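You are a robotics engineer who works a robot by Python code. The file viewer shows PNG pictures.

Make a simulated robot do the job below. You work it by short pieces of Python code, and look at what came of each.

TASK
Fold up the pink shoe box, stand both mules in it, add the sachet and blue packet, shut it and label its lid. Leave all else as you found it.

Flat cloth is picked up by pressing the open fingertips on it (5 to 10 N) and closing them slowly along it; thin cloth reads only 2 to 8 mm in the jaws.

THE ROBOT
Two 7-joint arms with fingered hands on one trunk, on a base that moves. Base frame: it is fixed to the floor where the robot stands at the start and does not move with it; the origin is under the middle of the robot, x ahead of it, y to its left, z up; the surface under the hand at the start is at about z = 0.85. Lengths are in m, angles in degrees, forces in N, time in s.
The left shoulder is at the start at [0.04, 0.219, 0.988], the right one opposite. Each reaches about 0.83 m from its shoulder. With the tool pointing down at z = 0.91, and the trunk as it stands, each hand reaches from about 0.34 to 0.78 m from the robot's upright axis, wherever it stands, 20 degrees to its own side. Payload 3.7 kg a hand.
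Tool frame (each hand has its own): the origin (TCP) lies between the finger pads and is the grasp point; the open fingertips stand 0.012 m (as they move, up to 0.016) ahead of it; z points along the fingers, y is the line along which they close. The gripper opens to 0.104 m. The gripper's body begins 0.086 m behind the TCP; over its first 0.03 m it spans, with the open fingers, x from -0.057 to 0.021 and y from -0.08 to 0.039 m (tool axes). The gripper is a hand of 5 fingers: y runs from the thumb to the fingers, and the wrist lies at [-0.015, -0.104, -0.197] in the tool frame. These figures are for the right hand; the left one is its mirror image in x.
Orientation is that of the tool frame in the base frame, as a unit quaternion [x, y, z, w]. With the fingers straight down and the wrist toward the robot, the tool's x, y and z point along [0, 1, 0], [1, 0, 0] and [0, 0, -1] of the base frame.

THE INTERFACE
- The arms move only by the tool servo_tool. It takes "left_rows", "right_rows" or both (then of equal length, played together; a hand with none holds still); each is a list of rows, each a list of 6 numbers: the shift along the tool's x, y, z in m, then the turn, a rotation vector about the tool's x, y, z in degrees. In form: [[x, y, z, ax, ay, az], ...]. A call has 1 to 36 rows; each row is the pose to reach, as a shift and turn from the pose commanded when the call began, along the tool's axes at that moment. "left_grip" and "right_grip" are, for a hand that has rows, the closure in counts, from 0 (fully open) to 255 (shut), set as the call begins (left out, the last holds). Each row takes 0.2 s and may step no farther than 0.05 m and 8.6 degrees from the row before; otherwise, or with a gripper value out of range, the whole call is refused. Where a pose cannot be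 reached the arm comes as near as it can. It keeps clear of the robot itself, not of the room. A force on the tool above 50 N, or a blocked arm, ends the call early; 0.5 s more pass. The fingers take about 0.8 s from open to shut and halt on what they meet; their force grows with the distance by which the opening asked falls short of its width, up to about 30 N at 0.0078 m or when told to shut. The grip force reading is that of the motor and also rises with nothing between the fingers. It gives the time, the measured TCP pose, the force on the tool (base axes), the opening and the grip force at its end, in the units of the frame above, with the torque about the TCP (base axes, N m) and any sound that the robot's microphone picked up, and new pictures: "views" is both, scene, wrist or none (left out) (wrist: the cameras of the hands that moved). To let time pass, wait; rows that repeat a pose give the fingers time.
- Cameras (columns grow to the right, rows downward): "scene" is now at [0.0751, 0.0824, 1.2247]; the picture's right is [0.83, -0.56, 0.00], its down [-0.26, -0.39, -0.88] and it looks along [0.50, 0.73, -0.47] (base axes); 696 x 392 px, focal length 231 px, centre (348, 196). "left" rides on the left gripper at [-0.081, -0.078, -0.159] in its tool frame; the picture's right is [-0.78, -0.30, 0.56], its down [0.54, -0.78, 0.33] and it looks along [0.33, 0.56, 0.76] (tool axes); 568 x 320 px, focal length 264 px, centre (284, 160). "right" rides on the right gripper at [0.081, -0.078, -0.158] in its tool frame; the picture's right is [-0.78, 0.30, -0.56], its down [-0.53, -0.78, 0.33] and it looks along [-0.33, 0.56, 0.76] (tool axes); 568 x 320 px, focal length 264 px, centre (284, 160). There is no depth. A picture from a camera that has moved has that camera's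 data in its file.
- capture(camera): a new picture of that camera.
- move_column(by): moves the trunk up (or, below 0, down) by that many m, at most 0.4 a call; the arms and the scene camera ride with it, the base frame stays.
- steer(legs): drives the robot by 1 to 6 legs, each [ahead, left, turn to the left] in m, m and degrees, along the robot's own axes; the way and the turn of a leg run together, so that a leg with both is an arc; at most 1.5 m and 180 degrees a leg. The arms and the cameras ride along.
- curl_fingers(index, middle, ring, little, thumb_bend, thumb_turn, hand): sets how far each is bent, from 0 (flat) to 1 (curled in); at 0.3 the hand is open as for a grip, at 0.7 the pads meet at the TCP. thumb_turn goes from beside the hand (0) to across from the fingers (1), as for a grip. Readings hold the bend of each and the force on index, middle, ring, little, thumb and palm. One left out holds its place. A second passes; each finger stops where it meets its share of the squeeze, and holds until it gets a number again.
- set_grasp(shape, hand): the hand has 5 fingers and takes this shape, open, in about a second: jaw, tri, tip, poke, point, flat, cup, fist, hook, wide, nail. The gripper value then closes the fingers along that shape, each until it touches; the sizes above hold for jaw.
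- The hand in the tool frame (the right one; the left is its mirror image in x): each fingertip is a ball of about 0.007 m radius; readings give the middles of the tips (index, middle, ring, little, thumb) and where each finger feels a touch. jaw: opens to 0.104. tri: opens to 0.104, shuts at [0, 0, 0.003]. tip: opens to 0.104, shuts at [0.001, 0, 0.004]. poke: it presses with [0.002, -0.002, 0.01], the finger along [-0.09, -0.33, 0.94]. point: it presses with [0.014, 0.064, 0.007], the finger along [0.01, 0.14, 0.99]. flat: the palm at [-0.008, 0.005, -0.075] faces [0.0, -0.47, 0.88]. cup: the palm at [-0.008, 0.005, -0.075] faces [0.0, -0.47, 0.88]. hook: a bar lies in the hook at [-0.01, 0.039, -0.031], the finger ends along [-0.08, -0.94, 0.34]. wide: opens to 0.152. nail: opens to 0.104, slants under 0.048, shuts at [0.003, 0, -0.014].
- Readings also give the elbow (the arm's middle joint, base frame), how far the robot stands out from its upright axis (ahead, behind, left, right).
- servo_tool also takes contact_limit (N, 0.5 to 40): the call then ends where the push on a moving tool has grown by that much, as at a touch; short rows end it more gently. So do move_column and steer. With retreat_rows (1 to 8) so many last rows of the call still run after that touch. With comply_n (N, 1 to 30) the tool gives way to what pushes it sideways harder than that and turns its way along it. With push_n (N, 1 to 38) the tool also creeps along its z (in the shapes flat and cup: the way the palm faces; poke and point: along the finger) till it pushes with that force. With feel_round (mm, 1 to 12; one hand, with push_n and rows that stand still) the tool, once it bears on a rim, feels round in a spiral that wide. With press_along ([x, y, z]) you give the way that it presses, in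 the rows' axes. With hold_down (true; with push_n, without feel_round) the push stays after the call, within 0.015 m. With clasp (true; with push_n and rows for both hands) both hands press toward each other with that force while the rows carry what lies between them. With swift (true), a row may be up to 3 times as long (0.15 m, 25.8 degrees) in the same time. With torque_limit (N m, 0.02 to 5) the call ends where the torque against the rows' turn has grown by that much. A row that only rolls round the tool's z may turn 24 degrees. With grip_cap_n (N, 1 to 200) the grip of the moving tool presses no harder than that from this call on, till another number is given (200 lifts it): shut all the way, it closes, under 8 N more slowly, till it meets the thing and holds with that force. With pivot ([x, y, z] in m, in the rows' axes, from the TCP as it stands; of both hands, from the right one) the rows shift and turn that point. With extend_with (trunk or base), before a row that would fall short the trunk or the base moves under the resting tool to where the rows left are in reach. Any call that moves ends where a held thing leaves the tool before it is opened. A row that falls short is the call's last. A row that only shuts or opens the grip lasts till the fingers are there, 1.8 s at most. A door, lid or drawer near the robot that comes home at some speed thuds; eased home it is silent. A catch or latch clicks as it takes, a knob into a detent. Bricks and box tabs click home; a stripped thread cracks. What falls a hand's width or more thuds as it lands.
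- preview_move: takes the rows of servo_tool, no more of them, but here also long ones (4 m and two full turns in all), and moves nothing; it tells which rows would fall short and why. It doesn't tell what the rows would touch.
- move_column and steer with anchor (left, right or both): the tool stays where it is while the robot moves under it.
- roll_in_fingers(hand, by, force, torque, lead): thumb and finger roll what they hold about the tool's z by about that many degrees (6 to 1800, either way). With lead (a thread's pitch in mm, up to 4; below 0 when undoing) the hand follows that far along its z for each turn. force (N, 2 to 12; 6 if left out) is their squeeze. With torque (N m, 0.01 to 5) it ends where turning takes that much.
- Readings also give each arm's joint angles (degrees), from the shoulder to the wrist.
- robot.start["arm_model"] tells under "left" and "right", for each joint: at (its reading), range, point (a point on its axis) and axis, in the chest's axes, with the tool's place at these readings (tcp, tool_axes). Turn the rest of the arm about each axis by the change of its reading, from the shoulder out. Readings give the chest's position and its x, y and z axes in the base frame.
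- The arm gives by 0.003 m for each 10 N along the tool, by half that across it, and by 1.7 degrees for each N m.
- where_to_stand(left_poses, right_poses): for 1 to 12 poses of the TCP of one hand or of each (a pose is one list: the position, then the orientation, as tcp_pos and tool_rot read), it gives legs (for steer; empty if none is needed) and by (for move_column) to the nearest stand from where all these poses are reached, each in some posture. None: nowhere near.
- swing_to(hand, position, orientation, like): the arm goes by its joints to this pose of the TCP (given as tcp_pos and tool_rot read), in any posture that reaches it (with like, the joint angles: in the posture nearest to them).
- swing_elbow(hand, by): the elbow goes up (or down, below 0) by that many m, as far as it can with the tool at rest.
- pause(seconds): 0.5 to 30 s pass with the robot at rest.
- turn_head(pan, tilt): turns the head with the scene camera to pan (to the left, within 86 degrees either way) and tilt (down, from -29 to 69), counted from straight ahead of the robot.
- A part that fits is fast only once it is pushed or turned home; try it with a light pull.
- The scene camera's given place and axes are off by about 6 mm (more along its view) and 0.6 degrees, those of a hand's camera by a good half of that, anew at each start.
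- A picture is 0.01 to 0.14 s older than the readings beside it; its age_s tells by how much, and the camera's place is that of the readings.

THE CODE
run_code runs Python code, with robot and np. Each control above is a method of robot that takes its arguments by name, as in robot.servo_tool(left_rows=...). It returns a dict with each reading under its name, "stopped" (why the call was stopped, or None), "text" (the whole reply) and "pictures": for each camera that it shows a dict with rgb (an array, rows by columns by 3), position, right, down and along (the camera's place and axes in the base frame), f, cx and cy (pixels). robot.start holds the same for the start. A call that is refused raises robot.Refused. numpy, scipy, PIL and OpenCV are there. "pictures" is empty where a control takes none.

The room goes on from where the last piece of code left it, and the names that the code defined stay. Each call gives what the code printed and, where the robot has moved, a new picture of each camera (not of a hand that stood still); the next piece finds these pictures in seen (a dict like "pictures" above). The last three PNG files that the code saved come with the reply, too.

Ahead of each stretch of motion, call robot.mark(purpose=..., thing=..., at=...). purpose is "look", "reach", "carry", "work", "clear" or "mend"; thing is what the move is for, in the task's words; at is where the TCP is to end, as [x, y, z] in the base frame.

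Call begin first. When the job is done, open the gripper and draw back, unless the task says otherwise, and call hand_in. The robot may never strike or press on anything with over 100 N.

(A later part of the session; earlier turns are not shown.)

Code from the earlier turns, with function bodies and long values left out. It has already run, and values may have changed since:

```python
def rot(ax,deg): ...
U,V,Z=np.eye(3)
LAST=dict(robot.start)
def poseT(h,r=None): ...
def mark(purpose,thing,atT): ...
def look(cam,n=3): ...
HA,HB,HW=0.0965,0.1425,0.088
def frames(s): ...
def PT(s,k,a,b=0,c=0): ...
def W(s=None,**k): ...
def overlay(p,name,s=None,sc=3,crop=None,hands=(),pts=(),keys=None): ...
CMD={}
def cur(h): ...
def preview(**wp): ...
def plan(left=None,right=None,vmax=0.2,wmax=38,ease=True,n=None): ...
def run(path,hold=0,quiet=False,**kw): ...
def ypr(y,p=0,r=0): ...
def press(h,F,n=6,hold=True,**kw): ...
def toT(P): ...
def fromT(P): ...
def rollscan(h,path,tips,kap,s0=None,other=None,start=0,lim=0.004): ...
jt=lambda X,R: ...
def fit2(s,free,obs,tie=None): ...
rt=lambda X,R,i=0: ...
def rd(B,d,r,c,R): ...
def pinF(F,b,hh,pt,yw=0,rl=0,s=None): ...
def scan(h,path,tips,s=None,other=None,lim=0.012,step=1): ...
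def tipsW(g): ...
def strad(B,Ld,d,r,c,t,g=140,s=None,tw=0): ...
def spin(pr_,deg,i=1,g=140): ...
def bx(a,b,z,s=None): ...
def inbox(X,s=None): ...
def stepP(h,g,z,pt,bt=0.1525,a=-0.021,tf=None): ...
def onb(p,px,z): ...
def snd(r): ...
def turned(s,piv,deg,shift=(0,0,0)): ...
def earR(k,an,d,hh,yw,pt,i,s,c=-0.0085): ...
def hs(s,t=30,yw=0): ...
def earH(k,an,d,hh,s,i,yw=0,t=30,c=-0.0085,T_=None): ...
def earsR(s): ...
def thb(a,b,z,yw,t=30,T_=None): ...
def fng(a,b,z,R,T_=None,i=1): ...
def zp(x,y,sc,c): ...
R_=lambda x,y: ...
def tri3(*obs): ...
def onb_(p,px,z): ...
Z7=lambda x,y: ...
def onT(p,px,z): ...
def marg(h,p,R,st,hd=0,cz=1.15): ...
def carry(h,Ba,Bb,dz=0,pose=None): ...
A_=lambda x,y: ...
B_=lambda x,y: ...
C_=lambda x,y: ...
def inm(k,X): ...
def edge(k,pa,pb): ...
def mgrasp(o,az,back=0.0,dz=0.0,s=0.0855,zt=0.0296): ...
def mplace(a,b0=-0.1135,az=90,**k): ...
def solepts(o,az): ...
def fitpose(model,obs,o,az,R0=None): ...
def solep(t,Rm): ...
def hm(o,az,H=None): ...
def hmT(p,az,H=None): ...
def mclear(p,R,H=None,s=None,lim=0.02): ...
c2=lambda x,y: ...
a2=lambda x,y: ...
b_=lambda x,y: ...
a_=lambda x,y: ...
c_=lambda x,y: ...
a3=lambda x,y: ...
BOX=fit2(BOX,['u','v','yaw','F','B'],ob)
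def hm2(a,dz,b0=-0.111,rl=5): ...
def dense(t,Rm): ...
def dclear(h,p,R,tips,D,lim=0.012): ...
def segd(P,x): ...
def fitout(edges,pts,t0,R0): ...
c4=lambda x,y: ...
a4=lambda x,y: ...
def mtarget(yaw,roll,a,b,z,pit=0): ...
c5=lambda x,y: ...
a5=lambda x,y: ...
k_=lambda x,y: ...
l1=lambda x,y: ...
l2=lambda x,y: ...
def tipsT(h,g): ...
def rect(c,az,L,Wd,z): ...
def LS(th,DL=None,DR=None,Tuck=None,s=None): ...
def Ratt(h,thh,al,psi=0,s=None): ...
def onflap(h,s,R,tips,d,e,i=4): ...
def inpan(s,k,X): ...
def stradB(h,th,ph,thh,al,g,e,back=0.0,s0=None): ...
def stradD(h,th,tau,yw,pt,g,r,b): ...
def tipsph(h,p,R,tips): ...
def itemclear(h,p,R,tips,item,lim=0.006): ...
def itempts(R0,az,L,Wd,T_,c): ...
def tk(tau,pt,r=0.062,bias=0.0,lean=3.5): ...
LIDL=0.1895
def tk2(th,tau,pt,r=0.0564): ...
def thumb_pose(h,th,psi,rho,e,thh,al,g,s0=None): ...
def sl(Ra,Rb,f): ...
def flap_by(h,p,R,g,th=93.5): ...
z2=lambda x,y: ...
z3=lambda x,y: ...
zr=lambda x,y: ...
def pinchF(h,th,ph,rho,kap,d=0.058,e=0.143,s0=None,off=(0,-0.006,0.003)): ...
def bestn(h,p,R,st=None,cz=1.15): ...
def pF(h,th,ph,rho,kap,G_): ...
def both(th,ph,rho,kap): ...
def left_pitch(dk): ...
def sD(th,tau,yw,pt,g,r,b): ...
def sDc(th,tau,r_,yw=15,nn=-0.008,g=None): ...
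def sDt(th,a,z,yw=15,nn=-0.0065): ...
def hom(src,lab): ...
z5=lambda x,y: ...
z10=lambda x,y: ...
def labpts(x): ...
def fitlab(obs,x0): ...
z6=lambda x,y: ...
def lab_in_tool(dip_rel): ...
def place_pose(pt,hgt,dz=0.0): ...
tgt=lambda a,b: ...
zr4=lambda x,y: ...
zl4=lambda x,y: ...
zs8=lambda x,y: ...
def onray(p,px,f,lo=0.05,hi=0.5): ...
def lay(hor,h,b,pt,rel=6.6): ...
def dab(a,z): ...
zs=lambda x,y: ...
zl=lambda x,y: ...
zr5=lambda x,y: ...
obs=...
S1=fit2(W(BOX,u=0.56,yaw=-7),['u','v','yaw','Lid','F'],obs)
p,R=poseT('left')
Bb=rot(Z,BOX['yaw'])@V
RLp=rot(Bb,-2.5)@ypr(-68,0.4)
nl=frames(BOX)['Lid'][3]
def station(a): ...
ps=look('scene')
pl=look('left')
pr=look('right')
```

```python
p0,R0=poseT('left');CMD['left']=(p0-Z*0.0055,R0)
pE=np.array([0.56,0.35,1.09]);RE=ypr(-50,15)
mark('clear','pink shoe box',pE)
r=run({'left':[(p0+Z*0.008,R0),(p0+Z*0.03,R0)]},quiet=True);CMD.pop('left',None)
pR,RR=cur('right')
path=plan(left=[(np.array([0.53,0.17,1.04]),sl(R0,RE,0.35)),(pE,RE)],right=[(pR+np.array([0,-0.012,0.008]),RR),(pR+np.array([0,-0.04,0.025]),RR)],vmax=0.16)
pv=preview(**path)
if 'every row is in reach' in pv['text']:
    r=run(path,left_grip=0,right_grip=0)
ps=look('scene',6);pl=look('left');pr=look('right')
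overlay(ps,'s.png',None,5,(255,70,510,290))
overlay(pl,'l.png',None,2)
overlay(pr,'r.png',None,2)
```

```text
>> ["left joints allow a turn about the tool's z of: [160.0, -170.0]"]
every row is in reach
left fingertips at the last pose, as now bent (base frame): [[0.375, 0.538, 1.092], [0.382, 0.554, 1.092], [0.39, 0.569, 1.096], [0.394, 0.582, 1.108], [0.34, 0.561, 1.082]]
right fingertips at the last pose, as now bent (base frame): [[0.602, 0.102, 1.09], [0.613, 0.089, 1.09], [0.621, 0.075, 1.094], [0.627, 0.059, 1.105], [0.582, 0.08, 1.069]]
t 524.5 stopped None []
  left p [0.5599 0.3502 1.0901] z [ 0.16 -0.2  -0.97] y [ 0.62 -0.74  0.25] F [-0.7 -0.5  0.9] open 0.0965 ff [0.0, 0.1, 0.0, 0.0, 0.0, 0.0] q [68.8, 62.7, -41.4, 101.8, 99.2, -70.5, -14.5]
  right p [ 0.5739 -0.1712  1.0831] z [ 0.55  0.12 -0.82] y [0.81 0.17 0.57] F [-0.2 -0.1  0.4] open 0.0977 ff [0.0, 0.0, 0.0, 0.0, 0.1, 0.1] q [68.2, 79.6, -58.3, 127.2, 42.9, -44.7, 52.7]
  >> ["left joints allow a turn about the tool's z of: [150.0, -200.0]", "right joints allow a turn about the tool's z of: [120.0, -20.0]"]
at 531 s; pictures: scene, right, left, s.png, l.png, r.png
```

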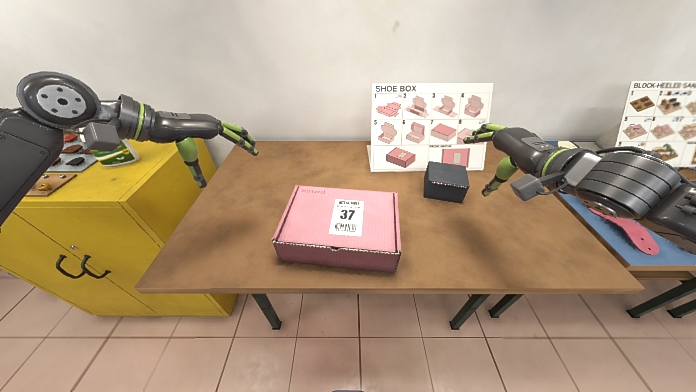

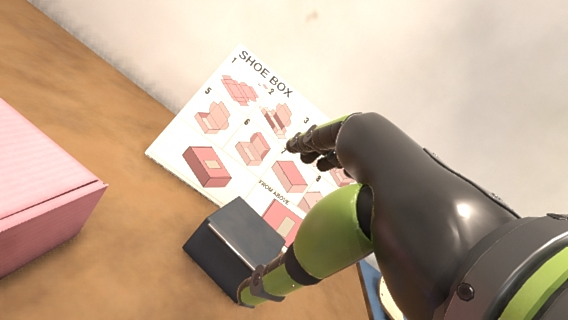

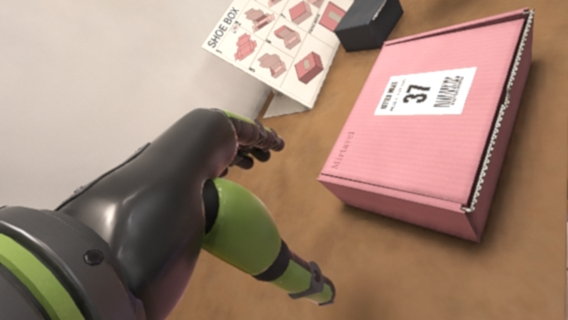

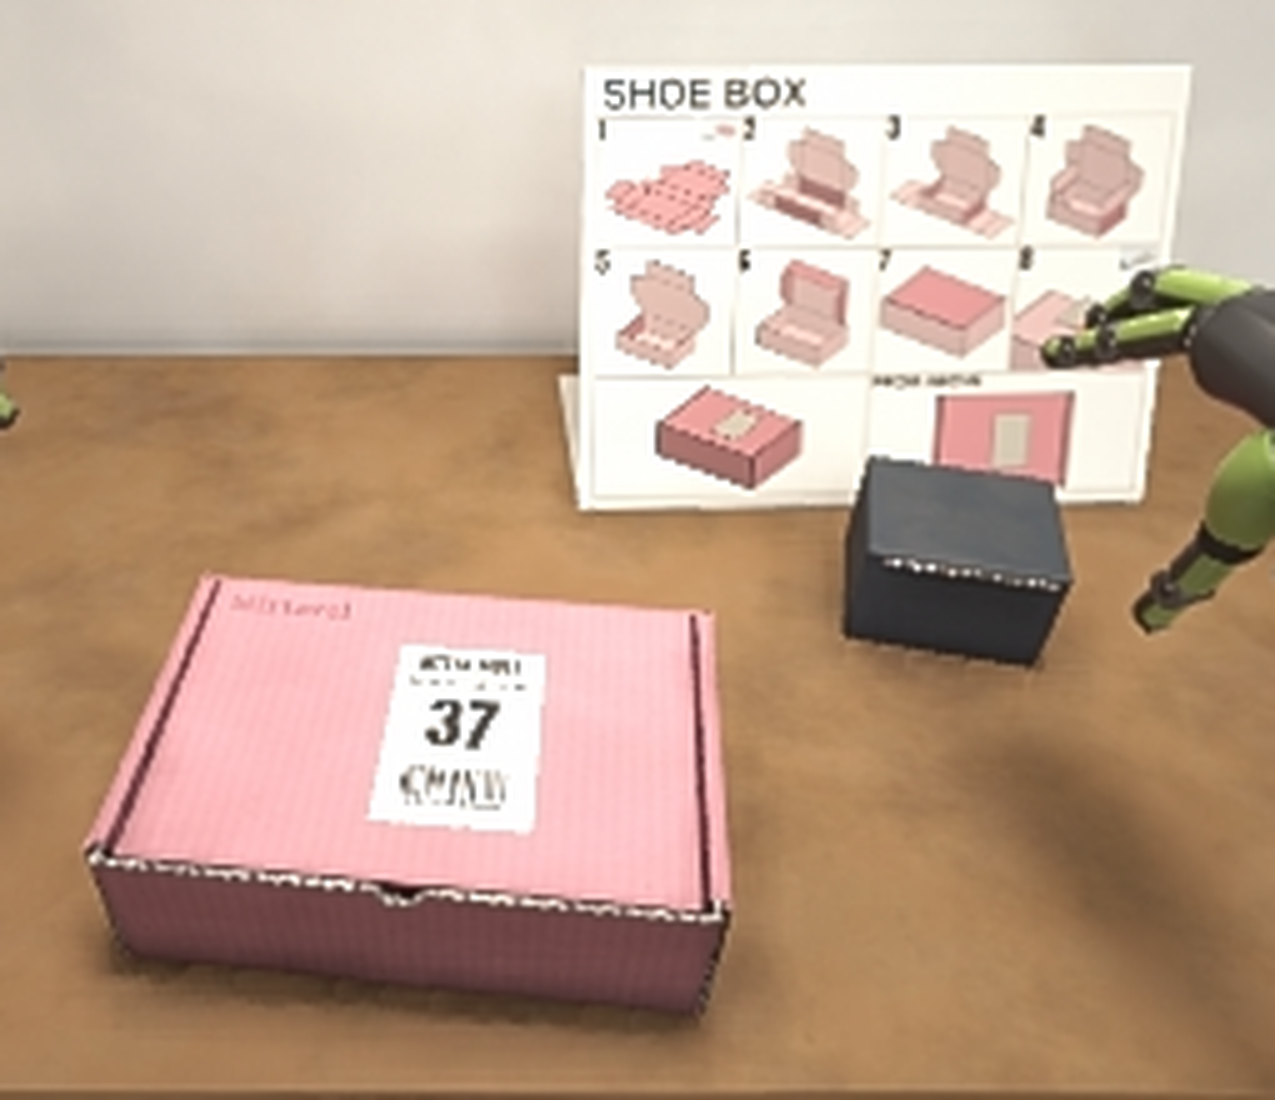

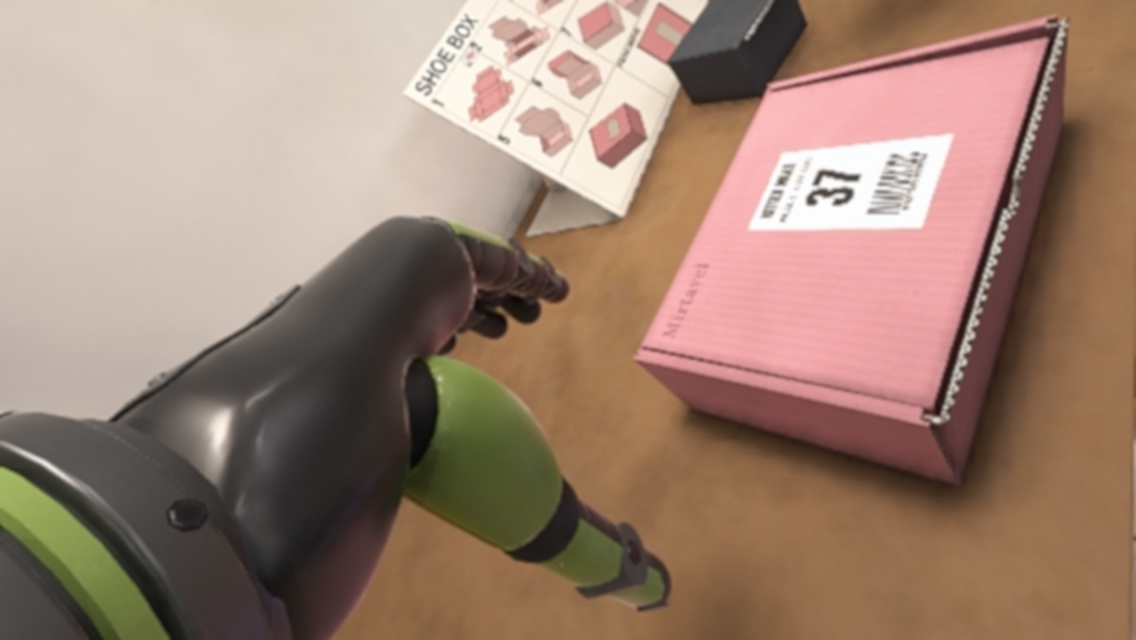

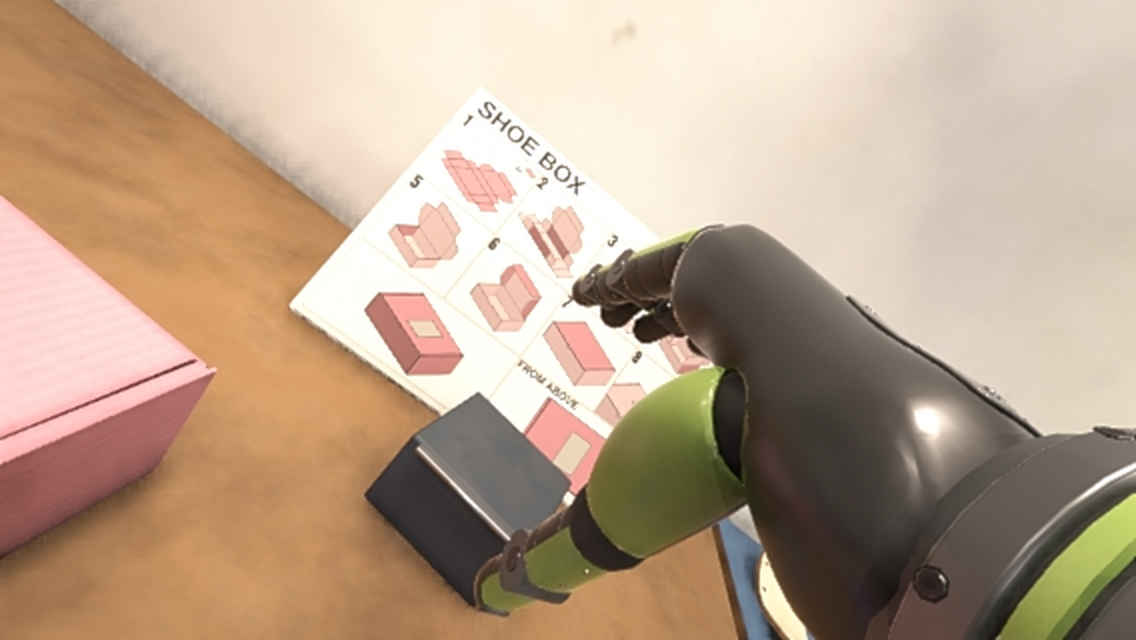

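```python
robot.pause(seconds=3)
ps2=look('scene',4);pl2=look('left')
z5=lambda x,y:zp(x,y,5,(255,70))
C=[]
for nm,a,b in[('FL',(401,645),(749,230)),('FR',(546,654),(783,152)),('NR',(533,833),(954,134)),('NL',(368,820),(922,228))]:
    X,res=tri3((ps,z5(*a)),(pl,z2(*b)));C.append(inbox(X));print(nm,inbox(X).round(4))
C=np.array(C);print('centre',C.mean(0).round(4),'angle',np.degrees(np.arctan2(*((C[0]+C[1]-C[2]-C[3])[1::-1]))).round(1))
d=np.abs(np.asarray(pl2['rgb'],float)-np.asarray(pl['rgb'],float))[0:250,310:545].mean();print('mean change in box picture',d)
overlay(pl2,'l.png',None,4,(300,0,568,260))
```

```text
FL [0.0539 0.0238 0.0881]
FR [ 0.056  -0.0542  0.0877]
NR [-0.0576 -0.0554  0.082 ]
NL [-0.0594  0.0217  0.0836]
centre [-0.0018 -0.016   0.0854] angle 0.8
mean change in box picture 5.8048718676122935
at 540 s; pictures: scene, l.png
```

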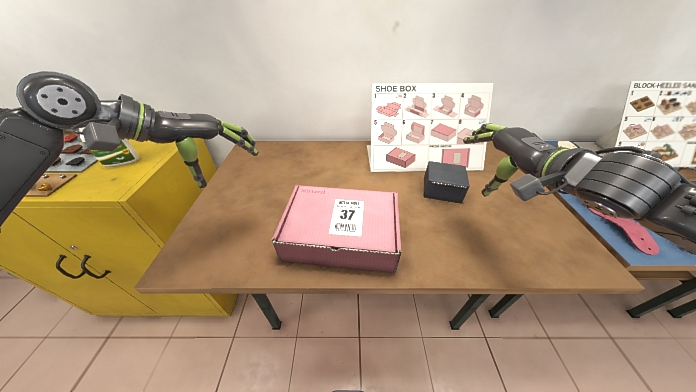

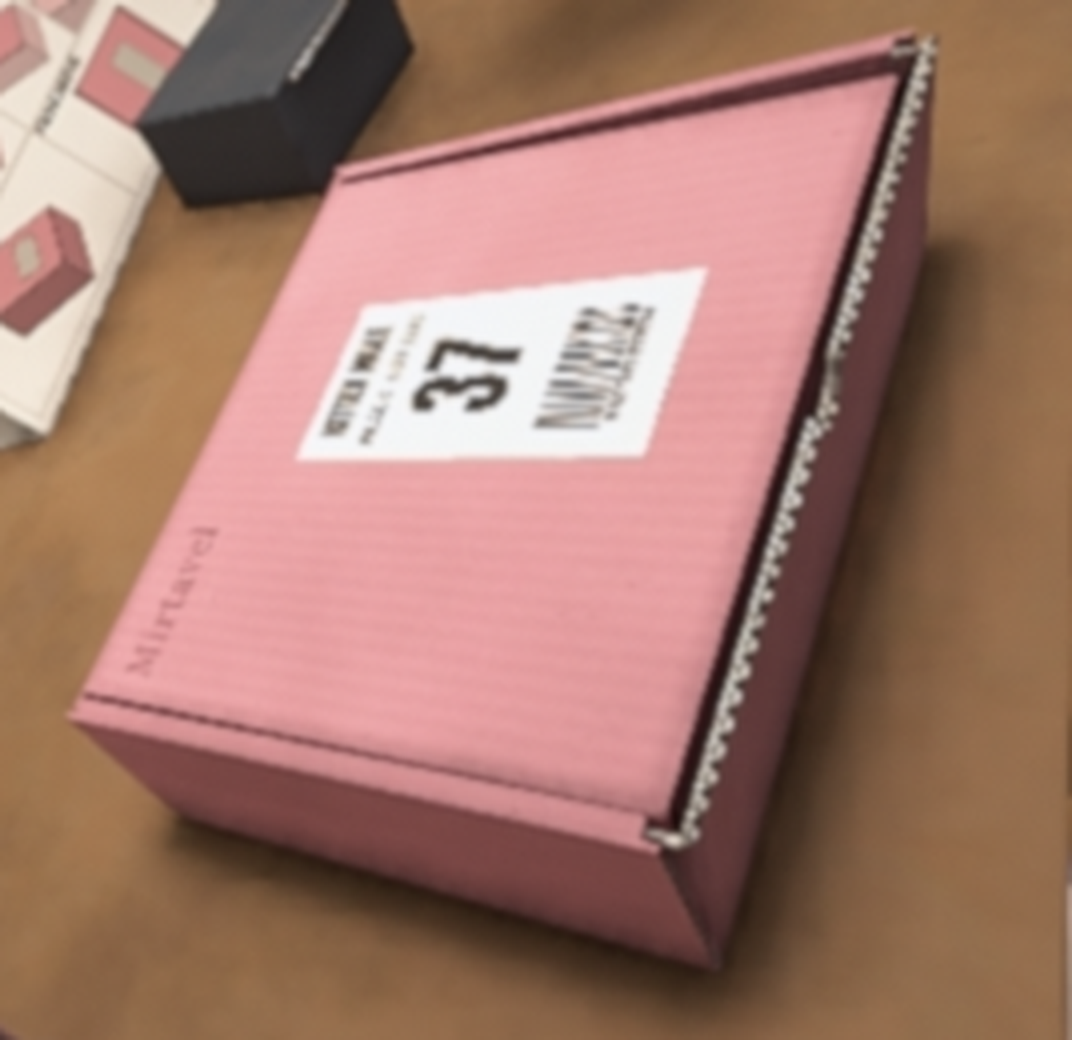

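Request:
hand_in()

```text
Handed in.
```

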